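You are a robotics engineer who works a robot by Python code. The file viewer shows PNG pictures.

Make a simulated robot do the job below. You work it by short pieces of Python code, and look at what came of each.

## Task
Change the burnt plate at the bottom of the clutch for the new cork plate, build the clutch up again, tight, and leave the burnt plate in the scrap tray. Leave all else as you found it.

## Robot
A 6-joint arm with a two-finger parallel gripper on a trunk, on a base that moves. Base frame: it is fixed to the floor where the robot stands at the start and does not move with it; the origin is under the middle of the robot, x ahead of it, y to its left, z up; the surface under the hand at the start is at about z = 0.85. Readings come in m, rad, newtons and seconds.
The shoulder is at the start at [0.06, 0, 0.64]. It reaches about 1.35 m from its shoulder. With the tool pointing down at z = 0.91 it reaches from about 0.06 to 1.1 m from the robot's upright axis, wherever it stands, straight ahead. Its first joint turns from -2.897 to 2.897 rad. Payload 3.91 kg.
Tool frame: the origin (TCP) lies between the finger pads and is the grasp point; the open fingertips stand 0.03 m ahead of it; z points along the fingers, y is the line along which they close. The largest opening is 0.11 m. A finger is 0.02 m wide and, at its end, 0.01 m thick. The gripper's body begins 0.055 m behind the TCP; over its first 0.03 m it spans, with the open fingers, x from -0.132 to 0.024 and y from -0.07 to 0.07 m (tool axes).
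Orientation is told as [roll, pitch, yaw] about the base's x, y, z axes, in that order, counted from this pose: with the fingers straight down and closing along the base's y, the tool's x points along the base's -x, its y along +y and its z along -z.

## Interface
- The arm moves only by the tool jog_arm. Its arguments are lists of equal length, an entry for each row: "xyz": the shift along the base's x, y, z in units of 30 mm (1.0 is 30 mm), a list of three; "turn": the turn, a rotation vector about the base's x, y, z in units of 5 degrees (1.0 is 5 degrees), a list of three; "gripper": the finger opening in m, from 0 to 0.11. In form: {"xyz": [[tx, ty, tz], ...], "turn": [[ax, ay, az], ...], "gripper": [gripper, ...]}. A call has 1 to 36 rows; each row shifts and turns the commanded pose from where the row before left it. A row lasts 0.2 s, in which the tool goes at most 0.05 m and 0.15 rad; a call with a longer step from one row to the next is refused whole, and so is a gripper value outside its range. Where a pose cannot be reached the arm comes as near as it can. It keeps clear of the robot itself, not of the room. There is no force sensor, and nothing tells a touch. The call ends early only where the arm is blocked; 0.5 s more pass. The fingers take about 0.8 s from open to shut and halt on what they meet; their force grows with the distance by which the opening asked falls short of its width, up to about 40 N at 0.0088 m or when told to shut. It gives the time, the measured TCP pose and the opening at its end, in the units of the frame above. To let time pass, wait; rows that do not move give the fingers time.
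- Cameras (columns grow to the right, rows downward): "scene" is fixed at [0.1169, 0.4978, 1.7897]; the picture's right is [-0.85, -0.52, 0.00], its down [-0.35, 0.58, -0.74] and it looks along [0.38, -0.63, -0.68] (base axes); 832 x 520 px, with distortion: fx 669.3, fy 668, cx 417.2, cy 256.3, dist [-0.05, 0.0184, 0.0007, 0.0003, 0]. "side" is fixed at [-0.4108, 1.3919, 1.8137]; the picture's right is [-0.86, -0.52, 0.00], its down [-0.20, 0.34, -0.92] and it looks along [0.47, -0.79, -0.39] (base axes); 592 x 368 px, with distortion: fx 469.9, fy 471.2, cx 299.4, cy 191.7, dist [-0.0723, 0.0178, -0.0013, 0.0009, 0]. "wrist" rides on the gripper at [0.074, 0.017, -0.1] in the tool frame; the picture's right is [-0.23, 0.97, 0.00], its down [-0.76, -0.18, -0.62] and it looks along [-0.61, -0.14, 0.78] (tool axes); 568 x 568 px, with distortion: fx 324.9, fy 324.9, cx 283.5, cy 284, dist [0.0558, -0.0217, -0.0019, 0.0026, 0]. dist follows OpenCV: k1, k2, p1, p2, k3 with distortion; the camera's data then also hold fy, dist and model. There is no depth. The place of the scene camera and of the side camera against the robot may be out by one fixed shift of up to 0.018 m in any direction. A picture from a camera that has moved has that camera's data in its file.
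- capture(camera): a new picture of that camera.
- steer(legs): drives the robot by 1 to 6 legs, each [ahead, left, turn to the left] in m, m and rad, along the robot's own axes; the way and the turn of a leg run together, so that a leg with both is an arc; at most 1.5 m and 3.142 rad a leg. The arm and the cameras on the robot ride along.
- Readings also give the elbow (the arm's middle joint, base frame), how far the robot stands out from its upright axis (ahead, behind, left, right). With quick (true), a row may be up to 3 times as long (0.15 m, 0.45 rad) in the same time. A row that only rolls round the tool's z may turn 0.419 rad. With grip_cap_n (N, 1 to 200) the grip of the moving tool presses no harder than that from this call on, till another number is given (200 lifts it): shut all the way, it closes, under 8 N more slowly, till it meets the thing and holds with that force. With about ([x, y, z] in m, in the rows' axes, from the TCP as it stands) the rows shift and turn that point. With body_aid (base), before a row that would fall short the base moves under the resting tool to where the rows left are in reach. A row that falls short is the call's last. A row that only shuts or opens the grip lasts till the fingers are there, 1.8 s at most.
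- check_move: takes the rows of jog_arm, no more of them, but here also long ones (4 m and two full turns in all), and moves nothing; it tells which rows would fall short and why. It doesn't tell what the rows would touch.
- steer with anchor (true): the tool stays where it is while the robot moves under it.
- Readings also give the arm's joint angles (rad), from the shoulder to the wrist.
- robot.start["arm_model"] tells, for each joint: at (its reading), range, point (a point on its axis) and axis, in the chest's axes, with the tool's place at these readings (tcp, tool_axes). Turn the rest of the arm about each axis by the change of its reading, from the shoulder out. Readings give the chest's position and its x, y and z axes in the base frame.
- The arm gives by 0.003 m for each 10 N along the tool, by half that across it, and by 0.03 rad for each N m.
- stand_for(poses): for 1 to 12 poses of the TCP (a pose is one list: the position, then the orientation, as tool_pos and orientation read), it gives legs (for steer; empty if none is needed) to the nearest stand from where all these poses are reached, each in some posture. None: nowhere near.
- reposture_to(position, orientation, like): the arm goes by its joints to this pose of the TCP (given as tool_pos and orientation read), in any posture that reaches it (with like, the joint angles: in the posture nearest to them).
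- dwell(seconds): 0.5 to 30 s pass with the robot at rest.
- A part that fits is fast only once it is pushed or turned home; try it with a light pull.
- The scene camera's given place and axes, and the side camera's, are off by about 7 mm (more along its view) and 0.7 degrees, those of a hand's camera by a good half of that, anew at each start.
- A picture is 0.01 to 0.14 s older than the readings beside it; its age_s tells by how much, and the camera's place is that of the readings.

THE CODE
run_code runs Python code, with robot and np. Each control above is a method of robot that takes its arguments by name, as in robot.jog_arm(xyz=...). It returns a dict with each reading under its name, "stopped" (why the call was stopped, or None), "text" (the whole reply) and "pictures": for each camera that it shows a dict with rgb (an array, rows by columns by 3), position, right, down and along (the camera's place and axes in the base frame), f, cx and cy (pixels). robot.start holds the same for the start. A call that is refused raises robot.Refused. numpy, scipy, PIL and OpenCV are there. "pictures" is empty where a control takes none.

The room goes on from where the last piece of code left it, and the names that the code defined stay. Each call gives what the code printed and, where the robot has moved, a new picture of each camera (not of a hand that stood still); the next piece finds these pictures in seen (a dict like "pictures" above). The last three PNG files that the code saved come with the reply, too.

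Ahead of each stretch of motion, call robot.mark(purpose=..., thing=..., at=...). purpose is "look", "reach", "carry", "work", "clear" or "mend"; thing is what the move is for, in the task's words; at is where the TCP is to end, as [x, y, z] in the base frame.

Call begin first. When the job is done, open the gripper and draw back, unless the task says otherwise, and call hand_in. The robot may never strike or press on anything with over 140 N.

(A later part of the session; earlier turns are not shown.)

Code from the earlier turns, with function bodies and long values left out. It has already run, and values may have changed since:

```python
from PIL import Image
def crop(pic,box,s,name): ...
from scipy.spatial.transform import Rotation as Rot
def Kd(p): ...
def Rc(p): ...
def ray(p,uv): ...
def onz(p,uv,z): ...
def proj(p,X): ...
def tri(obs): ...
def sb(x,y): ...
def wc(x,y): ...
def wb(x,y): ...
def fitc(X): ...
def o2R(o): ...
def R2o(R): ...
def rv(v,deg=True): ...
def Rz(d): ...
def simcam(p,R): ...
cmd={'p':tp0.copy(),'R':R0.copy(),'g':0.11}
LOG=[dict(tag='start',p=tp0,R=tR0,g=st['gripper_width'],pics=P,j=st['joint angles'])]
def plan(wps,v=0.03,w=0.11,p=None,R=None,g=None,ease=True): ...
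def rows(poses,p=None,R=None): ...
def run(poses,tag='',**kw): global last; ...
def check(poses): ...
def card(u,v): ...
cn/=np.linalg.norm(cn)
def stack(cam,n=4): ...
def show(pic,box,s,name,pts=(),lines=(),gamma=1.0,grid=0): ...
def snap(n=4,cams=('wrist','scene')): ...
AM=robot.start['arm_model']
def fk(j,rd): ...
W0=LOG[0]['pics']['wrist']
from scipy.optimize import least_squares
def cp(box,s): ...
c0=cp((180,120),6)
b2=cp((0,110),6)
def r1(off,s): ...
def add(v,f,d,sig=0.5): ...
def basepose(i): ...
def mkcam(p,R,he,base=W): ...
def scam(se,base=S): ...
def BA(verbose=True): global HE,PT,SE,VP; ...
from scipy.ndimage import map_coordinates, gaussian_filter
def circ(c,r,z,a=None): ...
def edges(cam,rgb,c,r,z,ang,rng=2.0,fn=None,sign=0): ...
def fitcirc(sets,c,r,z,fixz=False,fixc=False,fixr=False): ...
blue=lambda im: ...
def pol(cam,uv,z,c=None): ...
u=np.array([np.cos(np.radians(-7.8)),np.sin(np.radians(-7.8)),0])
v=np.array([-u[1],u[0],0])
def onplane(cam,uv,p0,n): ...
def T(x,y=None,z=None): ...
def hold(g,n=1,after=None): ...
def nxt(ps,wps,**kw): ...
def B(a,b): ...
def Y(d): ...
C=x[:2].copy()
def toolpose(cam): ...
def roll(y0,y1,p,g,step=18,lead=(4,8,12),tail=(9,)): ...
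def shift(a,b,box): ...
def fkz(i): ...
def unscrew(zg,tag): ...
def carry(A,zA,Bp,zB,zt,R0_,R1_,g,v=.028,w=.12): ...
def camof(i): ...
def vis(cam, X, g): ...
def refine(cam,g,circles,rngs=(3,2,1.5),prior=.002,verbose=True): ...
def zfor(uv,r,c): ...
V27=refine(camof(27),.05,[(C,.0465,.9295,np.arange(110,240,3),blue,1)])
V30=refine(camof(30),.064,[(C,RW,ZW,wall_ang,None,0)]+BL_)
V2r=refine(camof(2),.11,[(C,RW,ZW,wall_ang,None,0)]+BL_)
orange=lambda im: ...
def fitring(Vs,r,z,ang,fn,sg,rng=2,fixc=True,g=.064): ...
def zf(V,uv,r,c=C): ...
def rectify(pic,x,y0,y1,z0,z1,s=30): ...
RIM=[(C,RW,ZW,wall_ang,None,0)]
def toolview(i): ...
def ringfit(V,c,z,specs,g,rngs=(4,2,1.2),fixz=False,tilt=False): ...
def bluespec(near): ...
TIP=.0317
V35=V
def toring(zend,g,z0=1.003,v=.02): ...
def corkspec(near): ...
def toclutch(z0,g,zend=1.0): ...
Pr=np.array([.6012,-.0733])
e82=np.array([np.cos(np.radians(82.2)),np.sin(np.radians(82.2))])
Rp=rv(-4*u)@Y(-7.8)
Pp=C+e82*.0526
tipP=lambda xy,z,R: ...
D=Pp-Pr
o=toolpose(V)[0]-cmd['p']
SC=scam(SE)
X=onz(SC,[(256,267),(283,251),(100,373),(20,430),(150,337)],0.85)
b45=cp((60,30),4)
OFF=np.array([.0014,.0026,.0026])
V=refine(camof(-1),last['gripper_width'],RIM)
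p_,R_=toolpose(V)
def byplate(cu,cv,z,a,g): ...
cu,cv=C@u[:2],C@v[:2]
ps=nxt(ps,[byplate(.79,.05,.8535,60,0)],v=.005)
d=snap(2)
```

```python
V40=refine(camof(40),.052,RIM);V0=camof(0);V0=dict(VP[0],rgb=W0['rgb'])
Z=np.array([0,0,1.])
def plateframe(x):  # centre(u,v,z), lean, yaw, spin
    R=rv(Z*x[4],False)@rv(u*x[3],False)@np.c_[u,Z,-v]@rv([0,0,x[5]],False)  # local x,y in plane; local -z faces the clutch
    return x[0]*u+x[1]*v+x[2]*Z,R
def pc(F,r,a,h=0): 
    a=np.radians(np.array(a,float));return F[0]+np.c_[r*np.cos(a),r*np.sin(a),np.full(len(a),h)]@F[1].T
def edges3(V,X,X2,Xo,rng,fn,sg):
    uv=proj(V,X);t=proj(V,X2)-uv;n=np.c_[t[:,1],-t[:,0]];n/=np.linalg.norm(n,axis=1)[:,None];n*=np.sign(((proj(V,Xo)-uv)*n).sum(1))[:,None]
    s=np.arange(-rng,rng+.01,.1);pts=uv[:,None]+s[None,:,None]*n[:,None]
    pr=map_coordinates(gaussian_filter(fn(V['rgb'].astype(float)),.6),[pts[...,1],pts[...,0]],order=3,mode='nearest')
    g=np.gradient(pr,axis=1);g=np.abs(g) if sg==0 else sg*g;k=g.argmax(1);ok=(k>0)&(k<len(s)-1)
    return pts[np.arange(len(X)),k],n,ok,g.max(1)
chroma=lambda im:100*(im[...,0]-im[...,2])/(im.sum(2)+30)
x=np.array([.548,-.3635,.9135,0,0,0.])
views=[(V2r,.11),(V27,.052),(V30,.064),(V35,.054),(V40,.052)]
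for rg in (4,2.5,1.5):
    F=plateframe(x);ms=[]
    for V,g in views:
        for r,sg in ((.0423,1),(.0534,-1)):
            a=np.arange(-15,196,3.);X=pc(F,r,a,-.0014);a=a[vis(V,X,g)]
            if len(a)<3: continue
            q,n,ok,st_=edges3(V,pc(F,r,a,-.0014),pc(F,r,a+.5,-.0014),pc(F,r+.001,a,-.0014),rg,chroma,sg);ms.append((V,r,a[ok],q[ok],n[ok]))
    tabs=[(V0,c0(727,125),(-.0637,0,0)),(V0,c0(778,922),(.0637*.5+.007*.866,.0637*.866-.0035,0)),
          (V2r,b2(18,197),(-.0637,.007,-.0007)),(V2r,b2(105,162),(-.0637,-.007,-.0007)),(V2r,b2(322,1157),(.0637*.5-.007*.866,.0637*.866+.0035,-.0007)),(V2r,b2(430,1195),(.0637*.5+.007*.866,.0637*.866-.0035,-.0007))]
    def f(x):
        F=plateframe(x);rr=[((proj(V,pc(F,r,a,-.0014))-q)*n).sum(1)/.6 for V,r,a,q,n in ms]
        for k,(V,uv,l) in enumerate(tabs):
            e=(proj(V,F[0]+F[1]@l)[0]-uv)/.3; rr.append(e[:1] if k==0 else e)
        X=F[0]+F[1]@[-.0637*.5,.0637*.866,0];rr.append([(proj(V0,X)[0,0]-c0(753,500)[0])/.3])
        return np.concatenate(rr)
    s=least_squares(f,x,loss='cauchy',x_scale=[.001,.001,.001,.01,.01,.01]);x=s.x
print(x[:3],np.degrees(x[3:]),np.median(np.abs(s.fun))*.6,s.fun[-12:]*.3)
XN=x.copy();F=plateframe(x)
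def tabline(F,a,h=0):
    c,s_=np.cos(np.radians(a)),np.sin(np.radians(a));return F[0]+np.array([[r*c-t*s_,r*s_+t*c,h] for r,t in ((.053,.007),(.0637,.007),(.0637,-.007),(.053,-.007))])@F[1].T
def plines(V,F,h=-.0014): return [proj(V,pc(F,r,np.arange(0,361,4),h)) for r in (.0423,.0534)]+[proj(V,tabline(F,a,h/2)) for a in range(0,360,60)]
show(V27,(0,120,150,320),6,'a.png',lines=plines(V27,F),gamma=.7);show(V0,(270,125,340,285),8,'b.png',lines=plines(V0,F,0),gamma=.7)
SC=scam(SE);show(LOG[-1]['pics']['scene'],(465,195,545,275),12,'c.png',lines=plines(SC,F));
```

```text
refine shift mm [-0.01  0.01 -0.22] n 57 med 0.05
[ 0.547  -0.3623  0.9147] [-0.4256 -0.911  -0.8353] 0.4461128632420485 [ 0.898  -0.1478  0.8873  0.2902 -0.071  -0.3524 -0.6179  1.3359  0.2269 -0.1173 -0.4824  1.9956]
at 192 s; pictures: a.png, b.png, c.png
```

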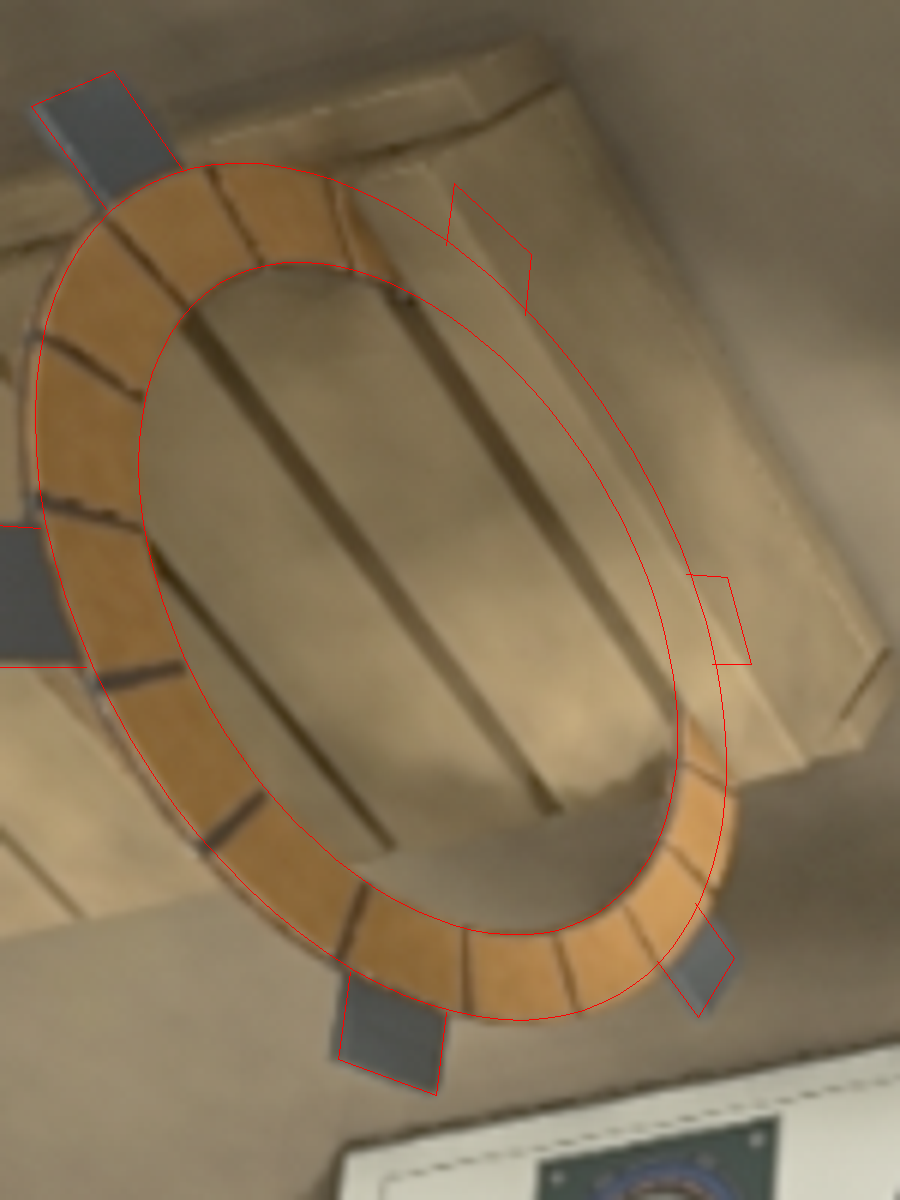

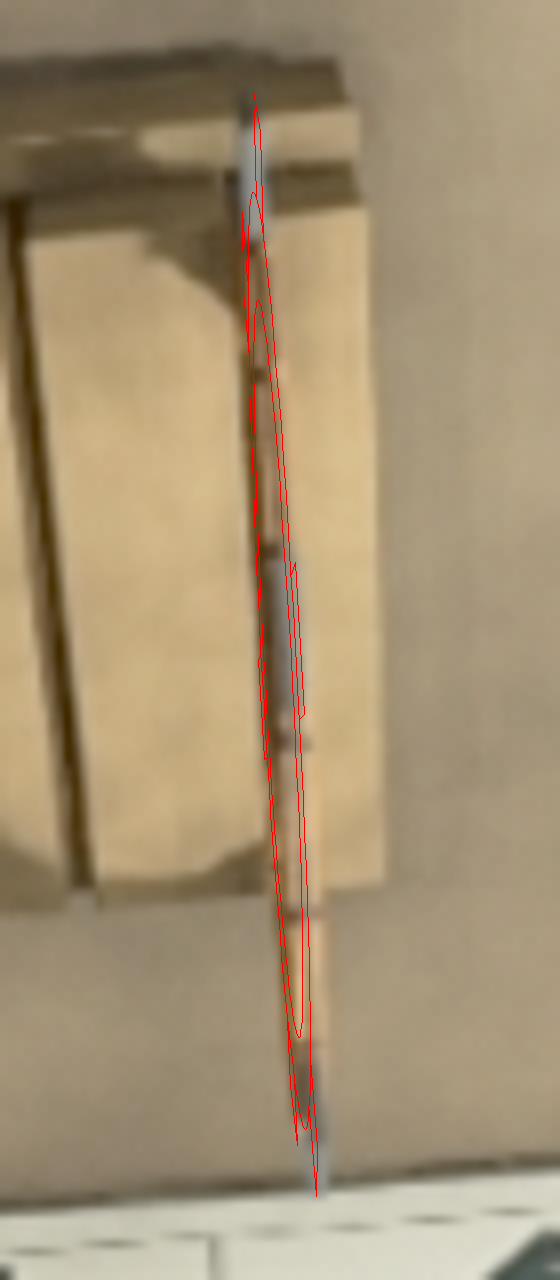

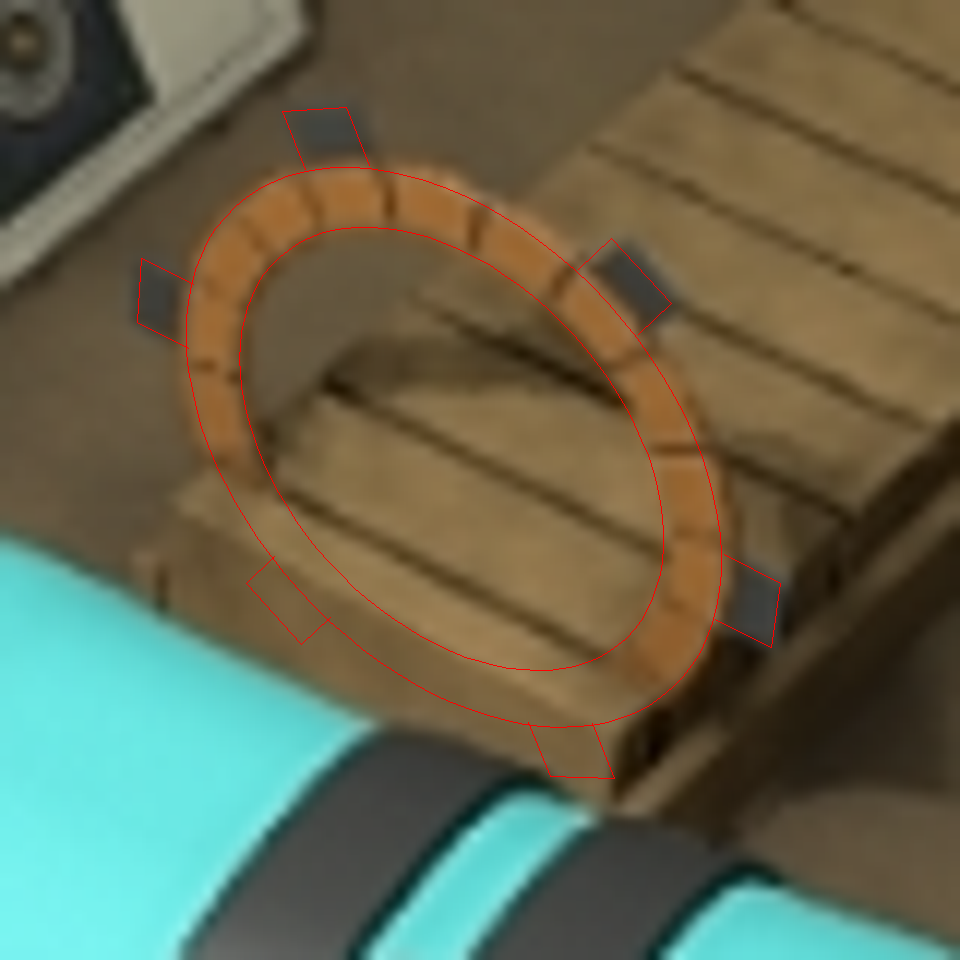

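```python
IDX=[0,1,3,4,5,6];LIM=np.array(AM['range'])[IDX]
def ik(p,R,j0):
    j=np.array(j0,float)
    def f(q):
        j[IDX]=q;a,b=fk(j,robot.start);return np.r_[(a-p)*5,Rot.from_matrix(Rot.from_matrix(b).as_matrix()@R.T).as_rotvec()]
    s=least_squares(f,np.clip(j[IDX],LIM[:,0]+1e-4,LIM[:,1]-1e-4),bounds=(LIM[:,0],LIM[:,1]));j[IDX]=s.x;return j.copy(),np.linalg.norm(s.fun)
def boxp(x,y,z,n=3): return np.array([[a,b,c] for a in np.linspace(*x,n) for b in np.linspace(*y,n) for c in np.linspace(*z,n)])
HULL={'body':boxp((-.03,.024),(-.07,.07),(-.055,-.11),4),'copper':boxp((-.15,-.085),(-.04,.04),(-.055,-.15),4),'cam':boxp((.055,.105),(-.005,.04),(-.08,-.135)),
      'wrist':np.array([0,0,-.205])+.065*np.array([[a,b,c] for a in(-1,0,1) for b in(-1,0,1) for c in(-1,0,1)])/1.2}
def sdbox(X,lo,hi):
    q=np.maximum(np.array(lo)-X,X-np.array(hi));return np.linalg.norm(np.maximum(q,0),axis=1)+np.minimum(q.max(1),0)
def clear(X,basket=True):
    U=np.c_[X@u,X@v,X[:,2]];o={}
    o['table']=sdbox(U,(.384,-.68,.81),(.91,1.5,.85));o['rack']=sdbox(U,(.494,-.58,.85),(.601,-.347,.888));o['board']=sdbox(U,(.41,-.08,.85),(.53,.17,.895))
    rr=np.linalg.norm(X[:,:2]-C,axis=1)
    if basket:
        o['basket']=np.hypot(np.maximum(rr-.06,0),np.maximum(X[:,2]-.933,0));o['stud']=np.hypot(np.maximum(rr-.006,0),np.maximum(X[:,2]-.962,0))
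    d=(X-PT['cBL'])@cn;o['card']=np.where((U[:,1]<-.075)&(X[:,2]<1.13),d,np.maximum(np.abs(d),np.maximum(U[:,1]+.085,X[:,2]-1.12)))
    o['wall']=np.minimum(.91-U[:,0],U[:,1]+.67)
    k=min(o,key=lambda k:o[k].min());return o[k].min(),k
def audit(ps,j0,held=None,every=3,basket=True):
    j=j0;worst={};mx=0
    for i,(p,R,g) in enumerate(ps):
        jn,e=ik(p,R,j);mx=max(mx,np.abs(jn-j).max());j=jn
        H=dict(HULL,fingers=boxp((-.01,.01),(-g/2-.01,g/2+.01),(-.055,.03)))
        if held is not None: H['held']=held
        for n,h in H.items():
            c,k=clear(p+OFF+h@R.T,basket)
            if n not in worst or c<worst[n][0]: worst[n]=(round(c,3),k,i)
        if i%every==0 or i==len(ps)-1 or e>1e-3: print(i,p.round(3),j[IDX].round(2),'ERR %.3f'%e if e>1e-3 else '')
    print('max joint step',round(mx,2),worst);return j
XN=np.array([.5472,-.3630,.9147,0,np.radians(-.5),np.radians(-.6)]);F=plateframe(XN)
rad=F[1]@[-.5,.866,0];zt=-rad/np.linalg.norm(rad);yt=-F[1][:,2];Rg=np.c_[np.cross(yt,zt),yt,zt]
RT=.058;LC=TIP+RT   # plate centre along tool z
def byc(c,R,g): return (T(np.array(c)-R[:,2]*LC),R,g)
def Rins(th,az=22.2):
    e=np.array([np.cos(np.radians(az)),np.sin(np.radians(az)),0]);z=e*np.cos(np.radians(th))-Z*np.sin(np.radians(th));y=Z*np.cos(np.radians(th))+e*np.sin(np.radians(th));return np.c_[np.cross(y,z),y,z]
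def slerp(A,Bm,t): return rv(Rot.from_matrix(Bm@A.T).as_rotvec()*t,False)@A
UV=lambda a,b,z:a*u+b*v+z*Z
Rn=cmd['R'];p0=cmd['p']+OFF
pre=byc(F[0]+rad*.035,Rg,.02)
go=plan([(T(p0+Z*.035),Rn,.029),(T(UV(.66,.0,1.0)),slerp(Rn,Rg,.3),.029),(T(UV(.53,-.2,1.06)),slerp(Rn,Rg,.7),.02),(T(pre[0]+OFF+rad*.02+v*.03),Rg,.02),pre],v=.03,w=.12,g=.029)
print(len(go));j=audit(go,last['joint angles'],every=5)
th=5.
heldp=np.array([[.064*np.sin(a),0,LC+.064*np.cos(a)] for a in np.radians(np.arange(0,360,15))])
g0=byc(F[0],Rg,0);Ri=Rins(th)
mv=plan([byc(F[0]+Z*.055,Rg,0),byc(UV(.54,-.335,1.0),slerp(Rg,Ri,.4),0),byc(UV(.537,-.27,1.0),slerp(Rg,Ri,.85),0),byc(np.r_[C,.985],Ri,0)],v=.02,w=.09,p=g0[0],R=Rg,g=0)
print(len(mv));j=audit(mv[3:],j,heldp,every=4)
dn=plan([byc(np.r_[C,.916],Ri,0)],v=.02,p=mv[-1][0],R=Ri,g=0);audit(dn,j,None,every=9,basket=False)
check([go[10],go[-1],g0,mv[8],mv[16],mv[-1],dn[-1]]);
```

```text
23
0 [ 0.745 -0.027  0.9  ] [ 0.02  0.15  1.71 -0.04  1.22 -0.92] 
5 [ 0.671 -0.079  0.981] [ 0.13 -0.02  1.76  0.02  1.23 -0.8 ] 
10 [ 0.583 -0.172  1.024] [ 0.35 -0.16  1.84  0.1   1.21 -0.79] 
15 [ 0.497 -0.273  1.057] [ 0.64 -0.24  1.86  0.23  1.22 -0.87] 
20 [ 0.425 -0.397  1.038] [ 0.96 -0.22  1.9   0.41  1.13 -0.93] 
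22 [ 0.431 -0.428  1.021] [ 0.99 -0.17  1.88  0.42  1.11 -0.97] 
max joint step 0.07 {'body': (np.float64(0.052), 'card', 4), 'copper': (np.float64(0.061), 'wall', 0), 'cam': (np.float64(0.072), 'card', 1), 'wrist': (np.float64(0.075), 'card', 2), 'fingers': (np.float64(0.021), 'table', 0)}
26
0 [ 0.448 -0.43   1.045] [ 0.96 -0.15  1.82  0.41  1.14 -0.93] 
4 [ 0.437 -0.431  1.052] [ 1.05 -0.12  1.81  0.63  1.29 -0.87] 
8 [ 0.427 -0.432  1.058] [ 1.13 -0.1   1.82  0.84  1.42 -0.77] 
12 [ 0.421 -0.405  1.039] [ 1.18 -0.11  1.94  1.08  1.49 -0.66] 
16 [ 0.415 -0.379  1.02 ] [ 1.21 -0.13  2.09  1.32  1.54 -0.55] 
20 [ 0.42  -0.323  0.998] [ 1.16 -0.2   2.24  1.46  1.51 -0.51] 
22 [ 0.422 -0.302  0.99 ] [ 1.14 -0.22  2.29  1.51  1.49 -0.49] 
max joint step 0.06 {'body': (np.float64(0.078), 'table', 22), 'copper': (np.float64(0.07), 'rack', 22), 'cam': (np.float64(0.133), 'basket', 22), 'wrist': (np.float64(0.107), 'table', 22), 'fingers': (np.float64(0.047), 'basket', 22), 'held': (np.float64(0.018), 'rack', 0)}
0 [ 0.422 -0.302  0.983] [ 1.14 -0.22  2.3   1.51  1.49 -0.51] 
5 [ 0.422 -0.302  0.921] [ 1.14 -0.16  2.38  1.53  1.48 -0.64] 
max joint step 0.03 {'body': (np.float64(0.009), 'table', 5), 'copper': (np.float64(0.01), 'rack', 5), 'cam': (np.float64(0.079), 'table', 5), 'wrist': (np.float64(0.046), 'table', 5), 'fingers': (np.float64(0.061), 'table', 5)}
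every row is in reach
at 192 s; pictures: scene, wrist, side
```

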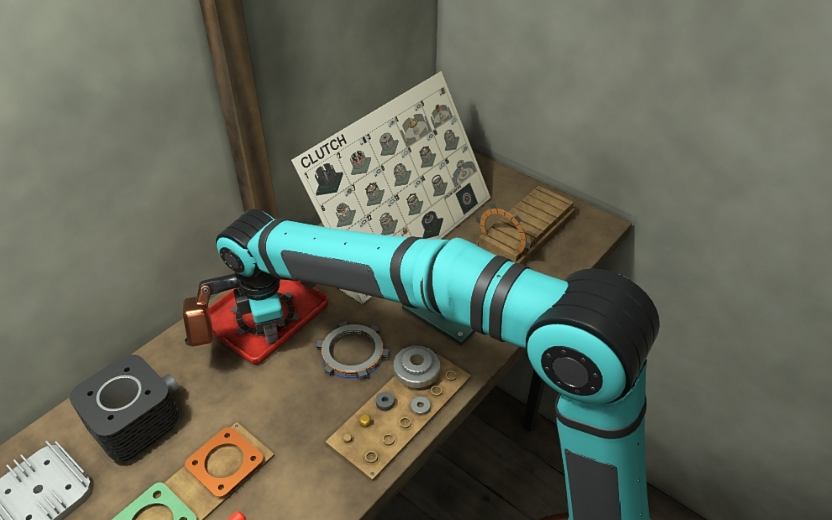

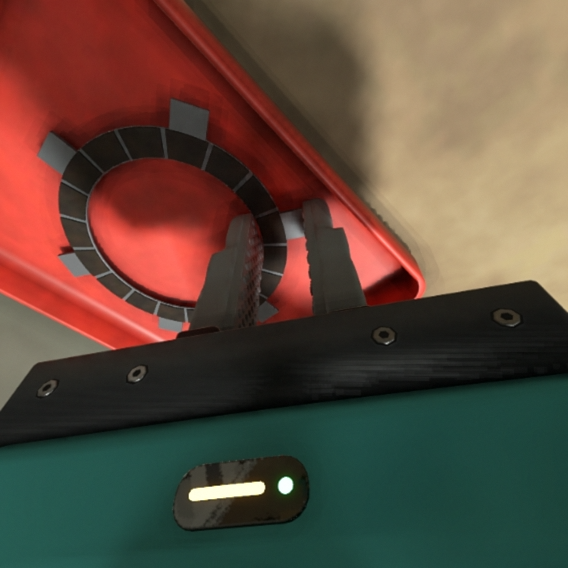

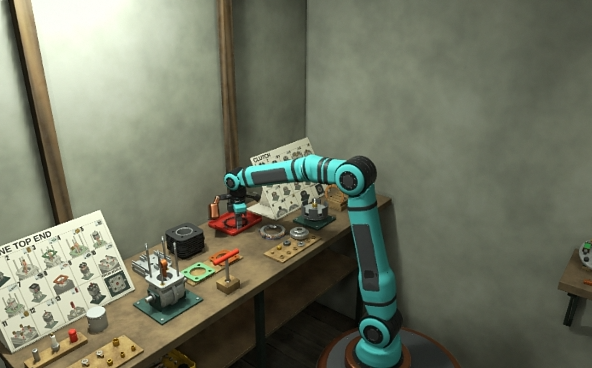

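```python
robot.mark(purpose='clear',thing='burnt plate',at=T(p0+Z*.035).tolist())
run([(cmd['p']+Z*.001,cmd['R'],.029)]*2,'release burnt')
robot.mark(purpose='reach',thing='new cork plate',at=g0[0].tolist())
go=plan([(T(p0+Z*.04),Rn,.029),(T(UV(.66,.0,1.0)),slerp(Rn,Rg,.3),.029),(T(UV(.53,-.2,1.06)),slerp(Rn,Rg,.7),.025),(T(pre[0]+OFF+v*.035),Rg,.022)],v=.03,w=.12)
r=run(go,'near new plate');d=snap(3);V=camof(-1);VA=V
show(V,(130,20,330,300),5,'a.png',lines=plines(V,F),gamma=.7,grid=20);show(d['scene'],(170,230,400,400),5,'b.png',gamma=.9)
show(V,(130,20,330,300),5,'c.png',gamma=.7,grid=20);
```

```text
49 release burnt t 192.8 pos [ 0.7454 -0.024   0.8863] err mm [0.6 2.7 2.8] rot err deg [-0.02  0.07 -0.23] grip 0.0288 stopped None j [ 0.02  0.15  0.    1.73 -0.04  1.2  -0.92]
50 near new plate t 197.8 pos [ 0.4378 -0.3921  1.0225] err mm [2.2 0.9 1.8] rot err deg [ 0.14 -0.07 -0.27] grip 0.0227 stopped None j [ 0.94 -0.22  0.    1.92  0.41  1.1  -0.91]
at 198 s; pictures: scene, wrist, side, a.png, b.png, c.png
```

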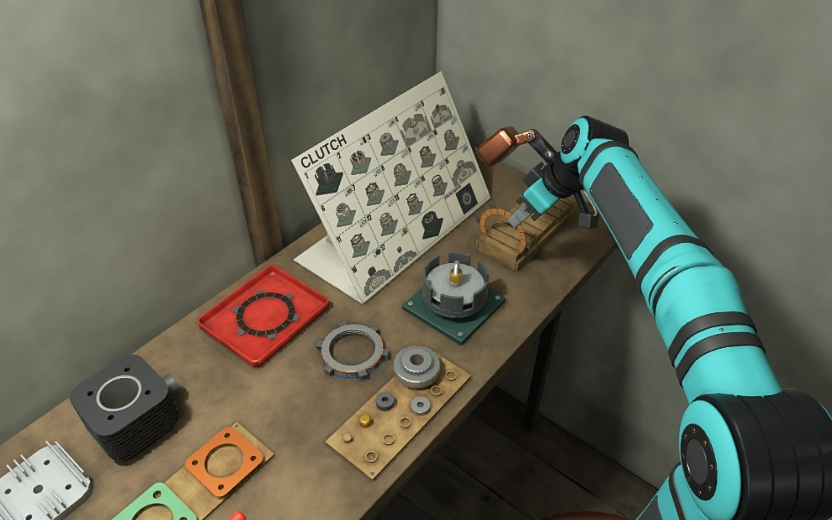

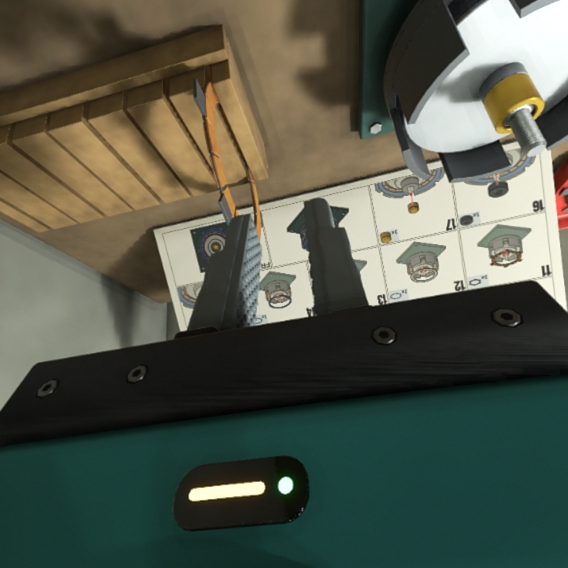

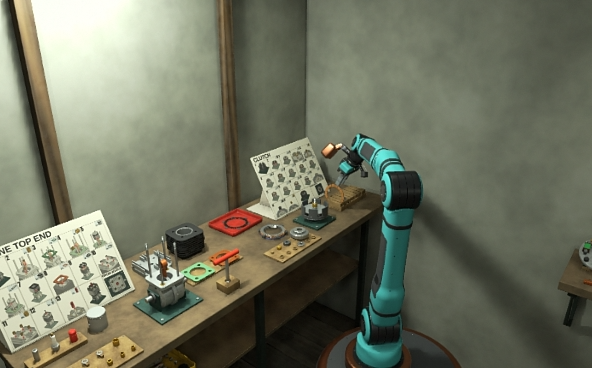

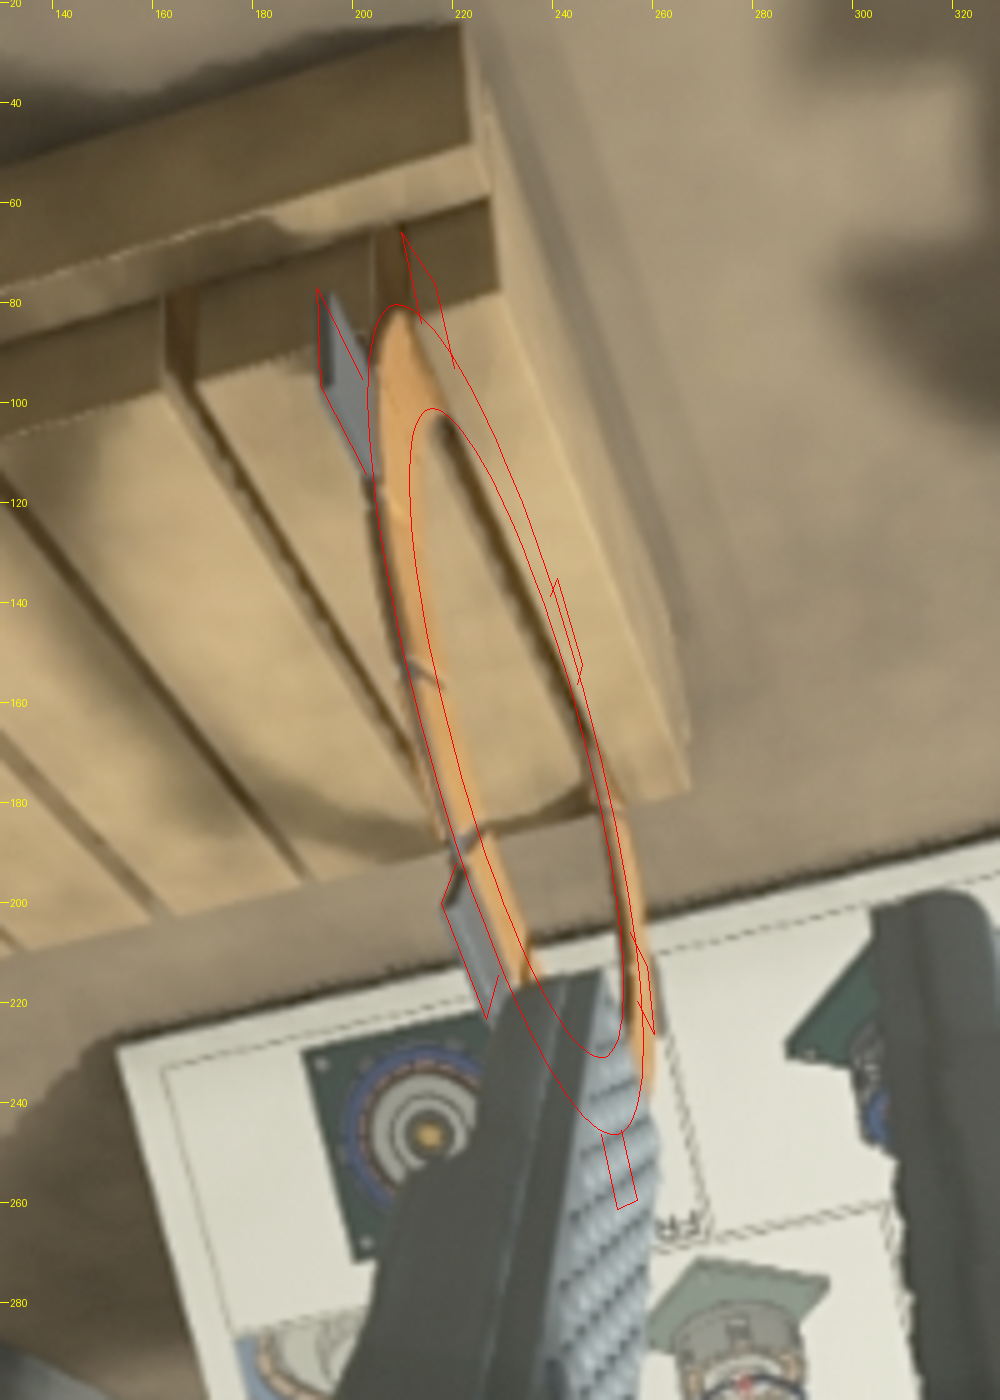

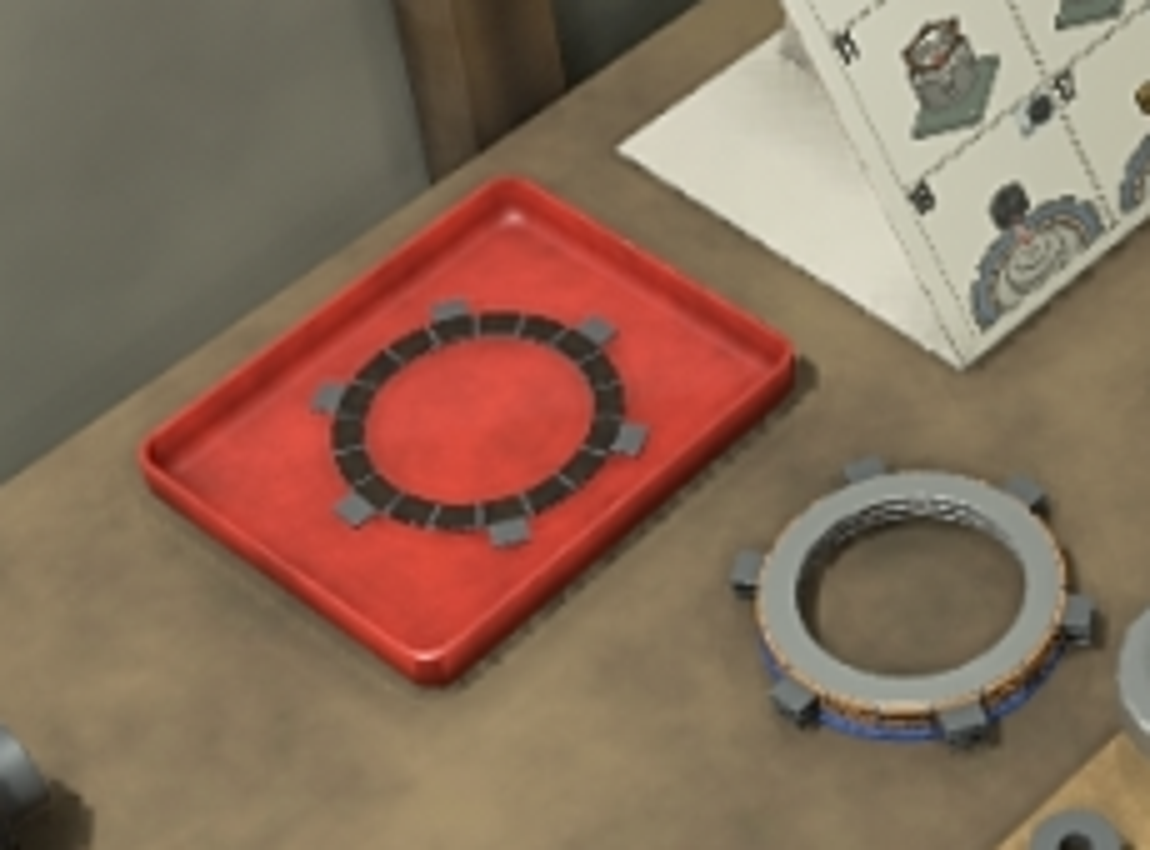

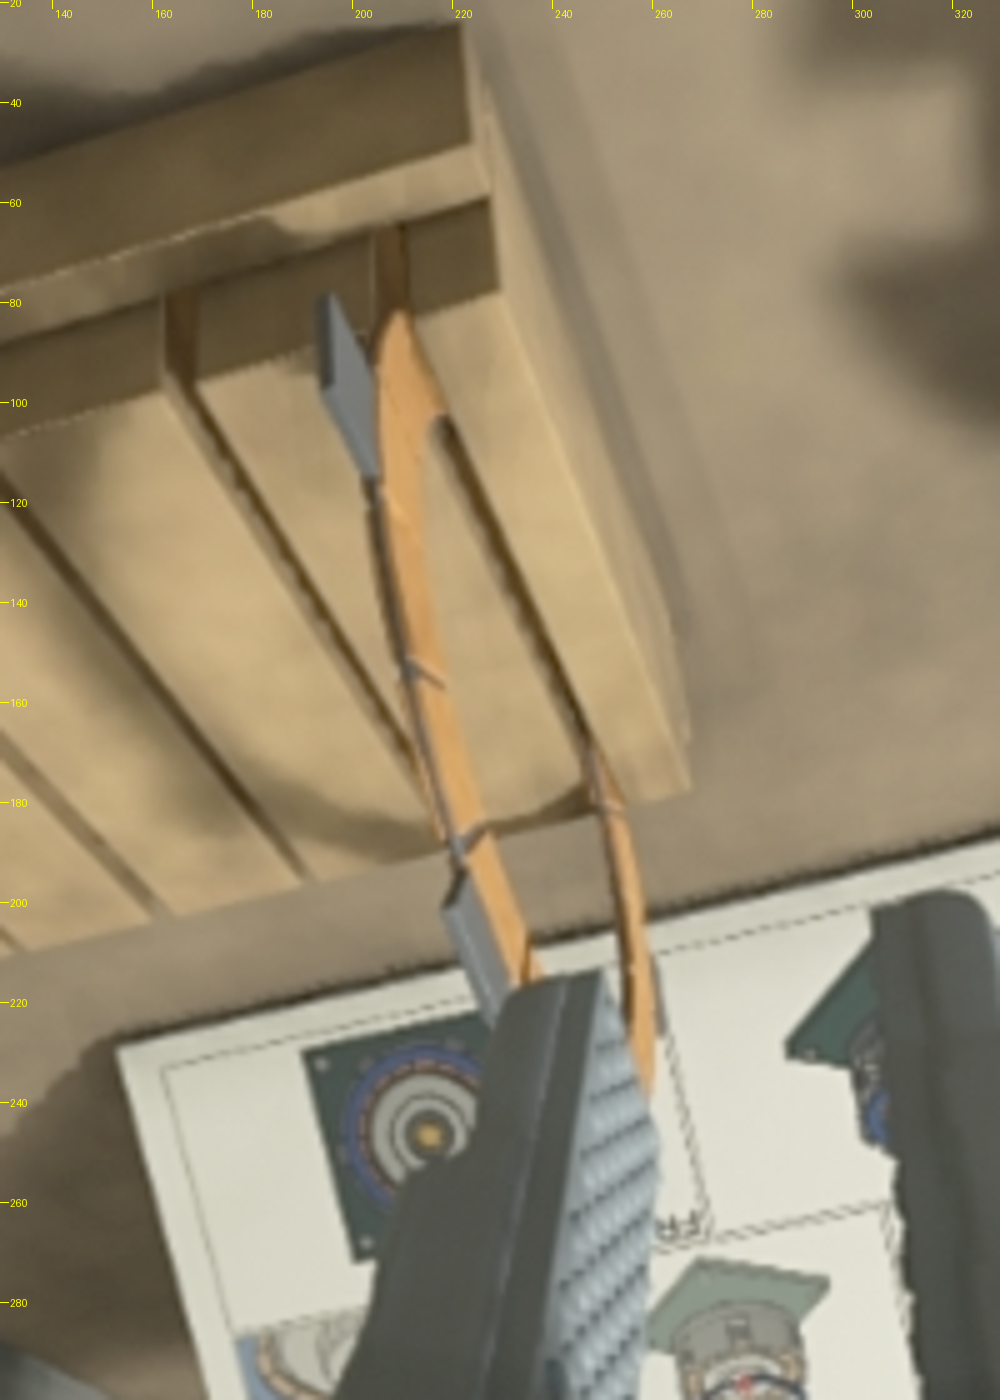

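```python
print('tray shift px',shift(LOG[45]['pics']['scene'],LOG[-1]['pics']['scene'],(190,300,225,340)),shift(LOG[45]['pics']['scene'],LOG[-1]['pics']['scene'],(305,285,335,315)))
XN[1]+=.0009;F=plateframe(XN)
OFF=np.array([.0016,.0018,.0022])
r=run(plan([byc(F[0]+rad*.03,Rg,.016),byc(F[0]+rad*.014,Rg,.016)],v=.012),'at tab');d=snap(4);V=camof(-1);VB=V
a=show(V,(235,60,325,290),6,None,lines=plines(V,F),gamma=.7,grid=10);b=show(V,(235,60,325,290),6,None,gamma=.7,grid=10)
im=Image.new('RGB',(2*a.width,a.height));im.paste(a,(0,0));im.paste(b,(a.width,0));im.save('a.png')
show(d['scene'],(475,185,555,265),12,'b.png',lines=plines(SC,F));print(toolpose(V)[0]-cmd['p'],fkz(-1)-cmd['p'])
```

```text
tray shift px (array([0.28, 2.09], dtype=float32), 0.907) (array([0.94, 2.27], dtype=float32), 0.975)
51 at tab t 199.4 pos [ 0.443  -0.4261  1.005 ] err mm [2.  1.4 2.2] rot err deg [ 0.47  0.11 -0.33] grip 0.0159 stopped None j [ 0.97 -0.16  0.    1.9   0.42  1.08 -0.96]
[0.002  0.0016 0.0022] [-0.0004  0.0018  0.0041]
at 199 s; pictures: scene, wrist, side, a.png, b.png
```

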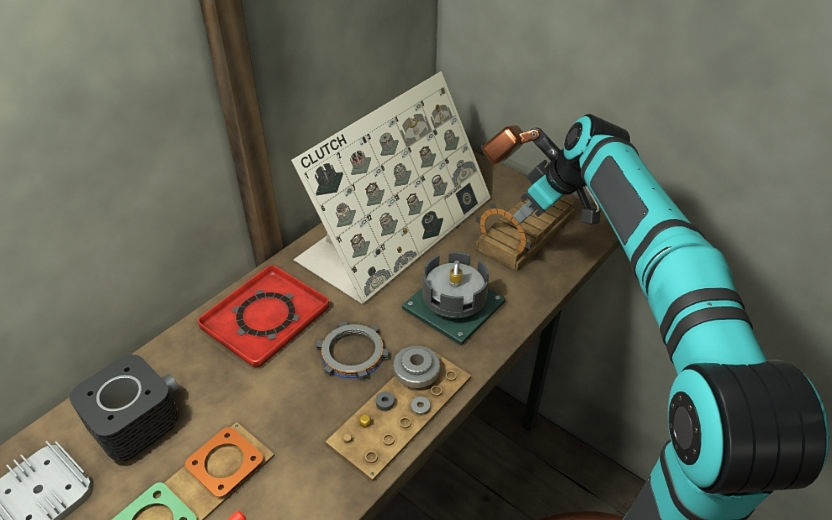

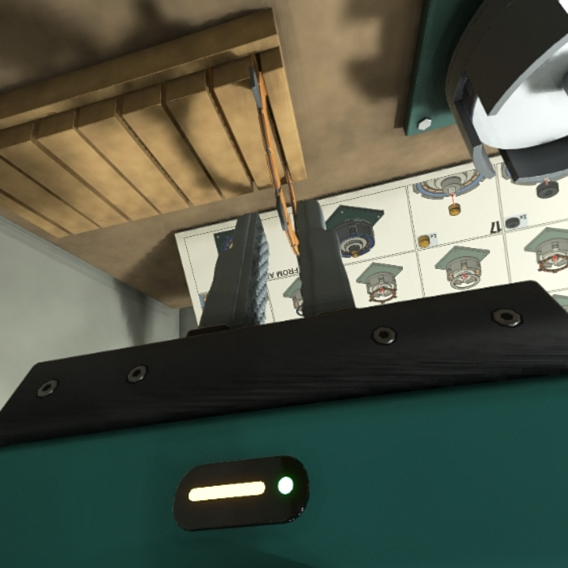

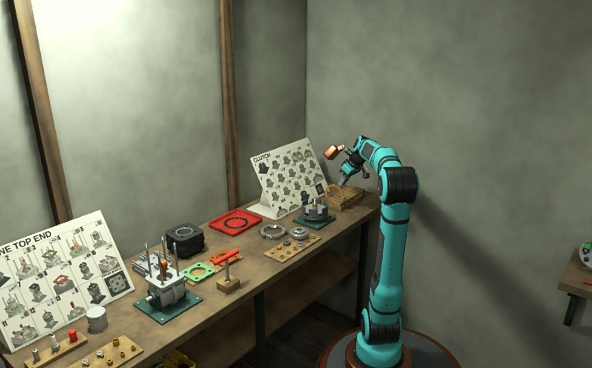

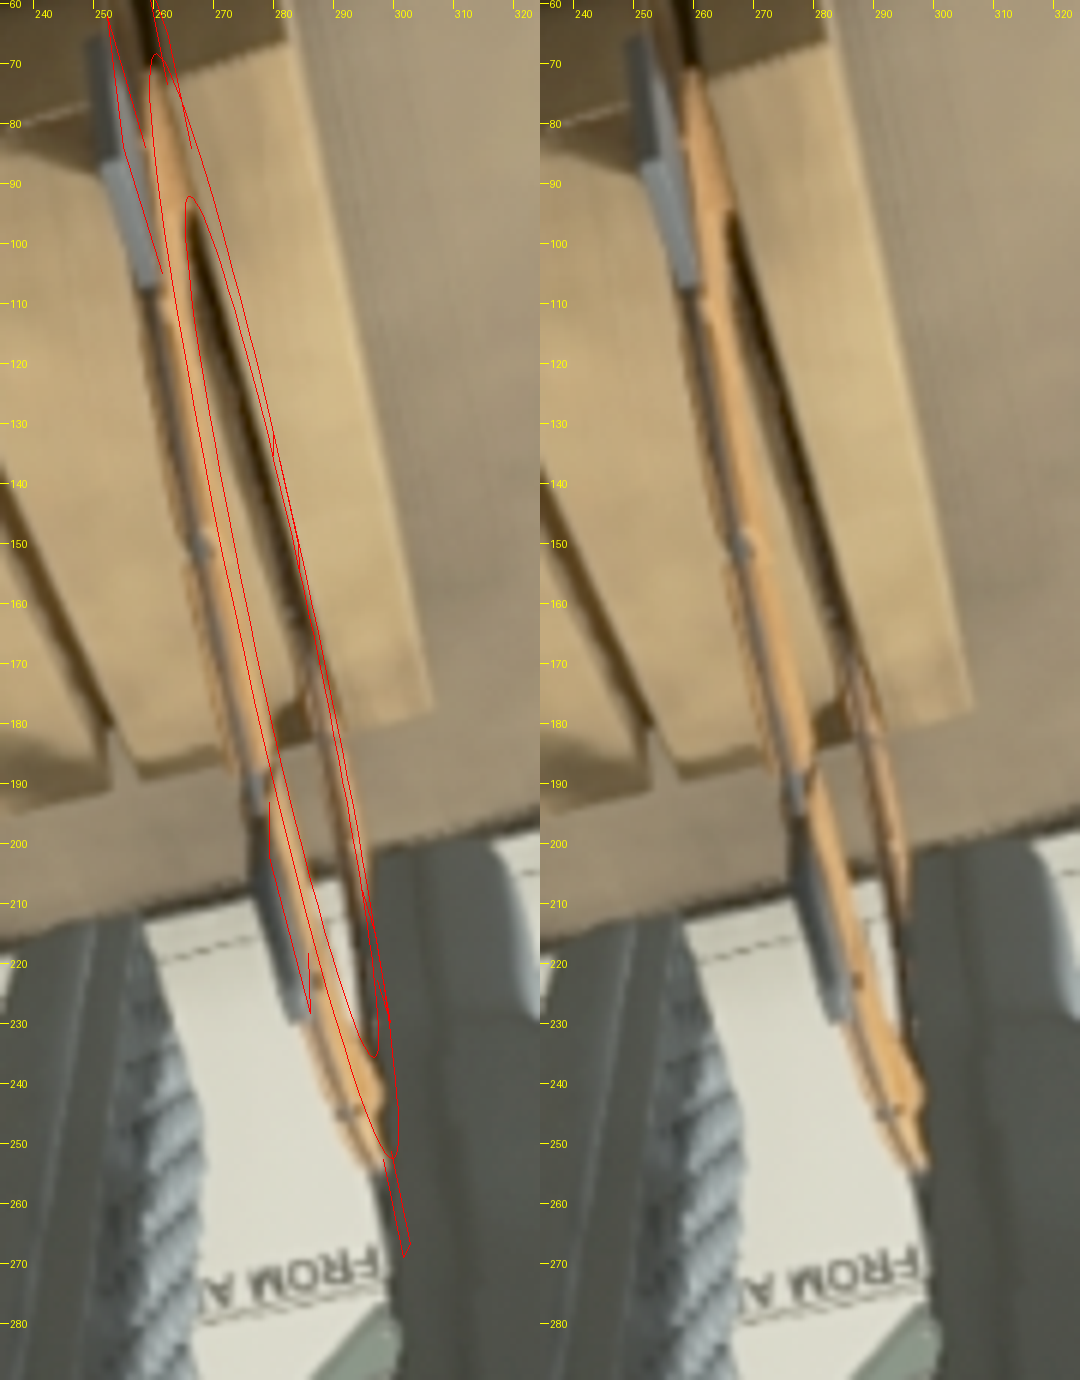

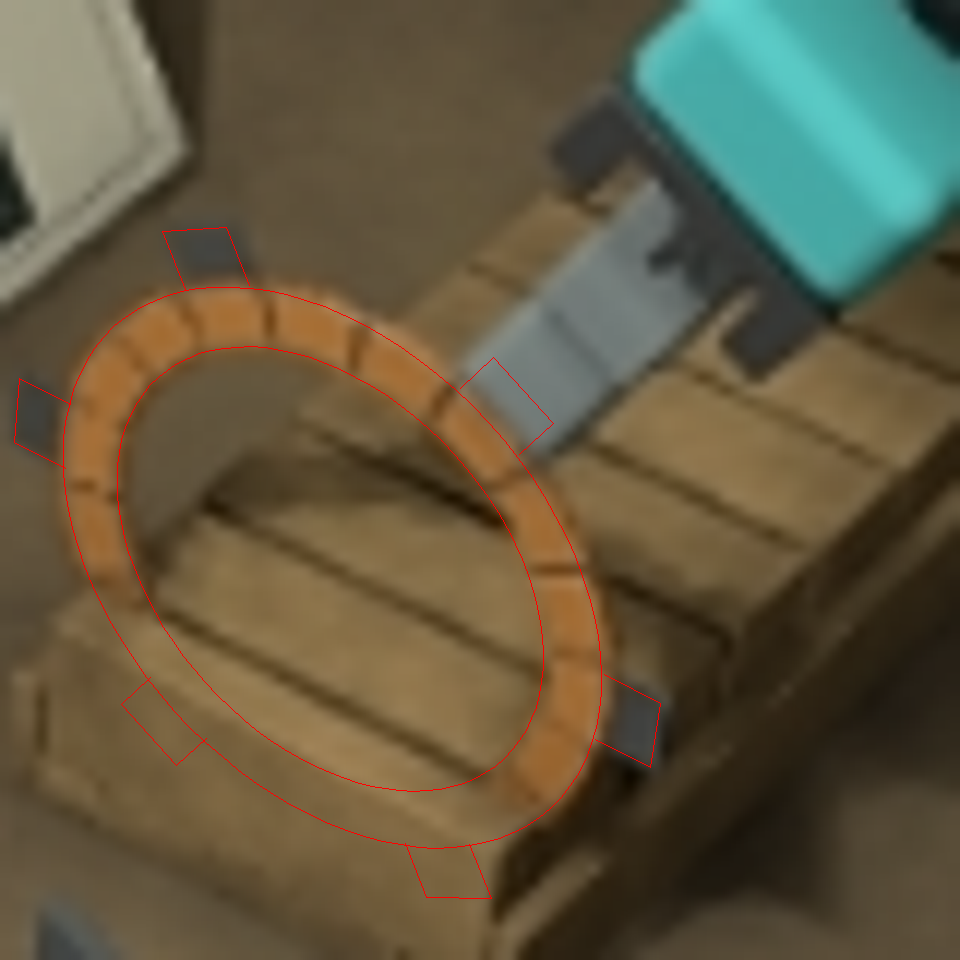

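```python
def tabc(a,r,t): 
    c,s_=np.cos(np.radians(a)),np.sin(np.radians(a));return np.array([r*c-t*s_,r*s_+t*c,0])
obsB=[(tabc(120,.0637,.007),(277.4,204.6)),(tabc(120,.0637,-.007),(284.2,229.6)),(tabc(180,.0637,.007),(250.3,64.5)),(tabc(180,.0637,-.007),(253.2,86.2)),(tabc(180,.053,-.007),(259.2,107.6))]
def f(dx):
    Fq=plateframe(XN+dx);return np.r_[np.concatenate([(proj(VB,Fq[0]+Fq[1]@l)[0]-uv)/.4 for l,uv in obsB]),dx[:3]/.001,dx[3:]/.008]
s=least_squares(f,np.zeros(6),x_scale=.001);print(s.x[:3]*1e3,np.degrees(s.x[3:]),s.fun[:10]*.4)
Fq=plateframe(XN+s.x);p_,R_=toolpose(VB)
tabend=R_.T@(Fq[0]+Fq[1]@tabc(120,.0637,0)-p_);print('tab end in tool',tabend*1e3,'centre',R_.T@(Fq[0]-p_)*1e3)
want=np.array([0,0,TIP-.006]);dp=R_@(tabend-want);print(dp*1e3)
tgt=cmd['p']+dp
robot.mark(purpose='reach',thing='new cork plate',at=tgt.tolist())
ps=plan([(tgt,Rg,.012)],v=.005);ps+=hold(.012,1,ps)+hold(0,1,ps)
r=run(ps,'pinch new');d=snap(3)
show(d['wrist'],(235,40,335,290),5,'a.png',gamma=.7,grid=10);show(d['scene'],(475,185,555,265),12,'b.png');
```

```text
[ 0.4623 -0.498   0.2066] [-0.0309 -0.022  -0.1515] [-0.0802 -0.3303  0.0504  0.3686 -0.0412  0.0352 -0.1756  0.2493  0.2907 -0.3545]
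tab end in tool [-0.4515 -0.4748 39.8479] centre [ -0.4719  -0.7457 103.5473]
[  7.1623  -1.477  -12.1289]
52 pinch new t 201.3 pos [ 0.4495 -0.4279  0.9925] err mm [1.3 1.  1.8] rot err deg [ 0.15 -0.01 -0.21] grip 0.0008 stopped None j [ 0.96 -0.15  0.    1.92  0.43  1.05 -0.96]
at 201 s; pictures: scene, wrist, side, a.png, b.png
```

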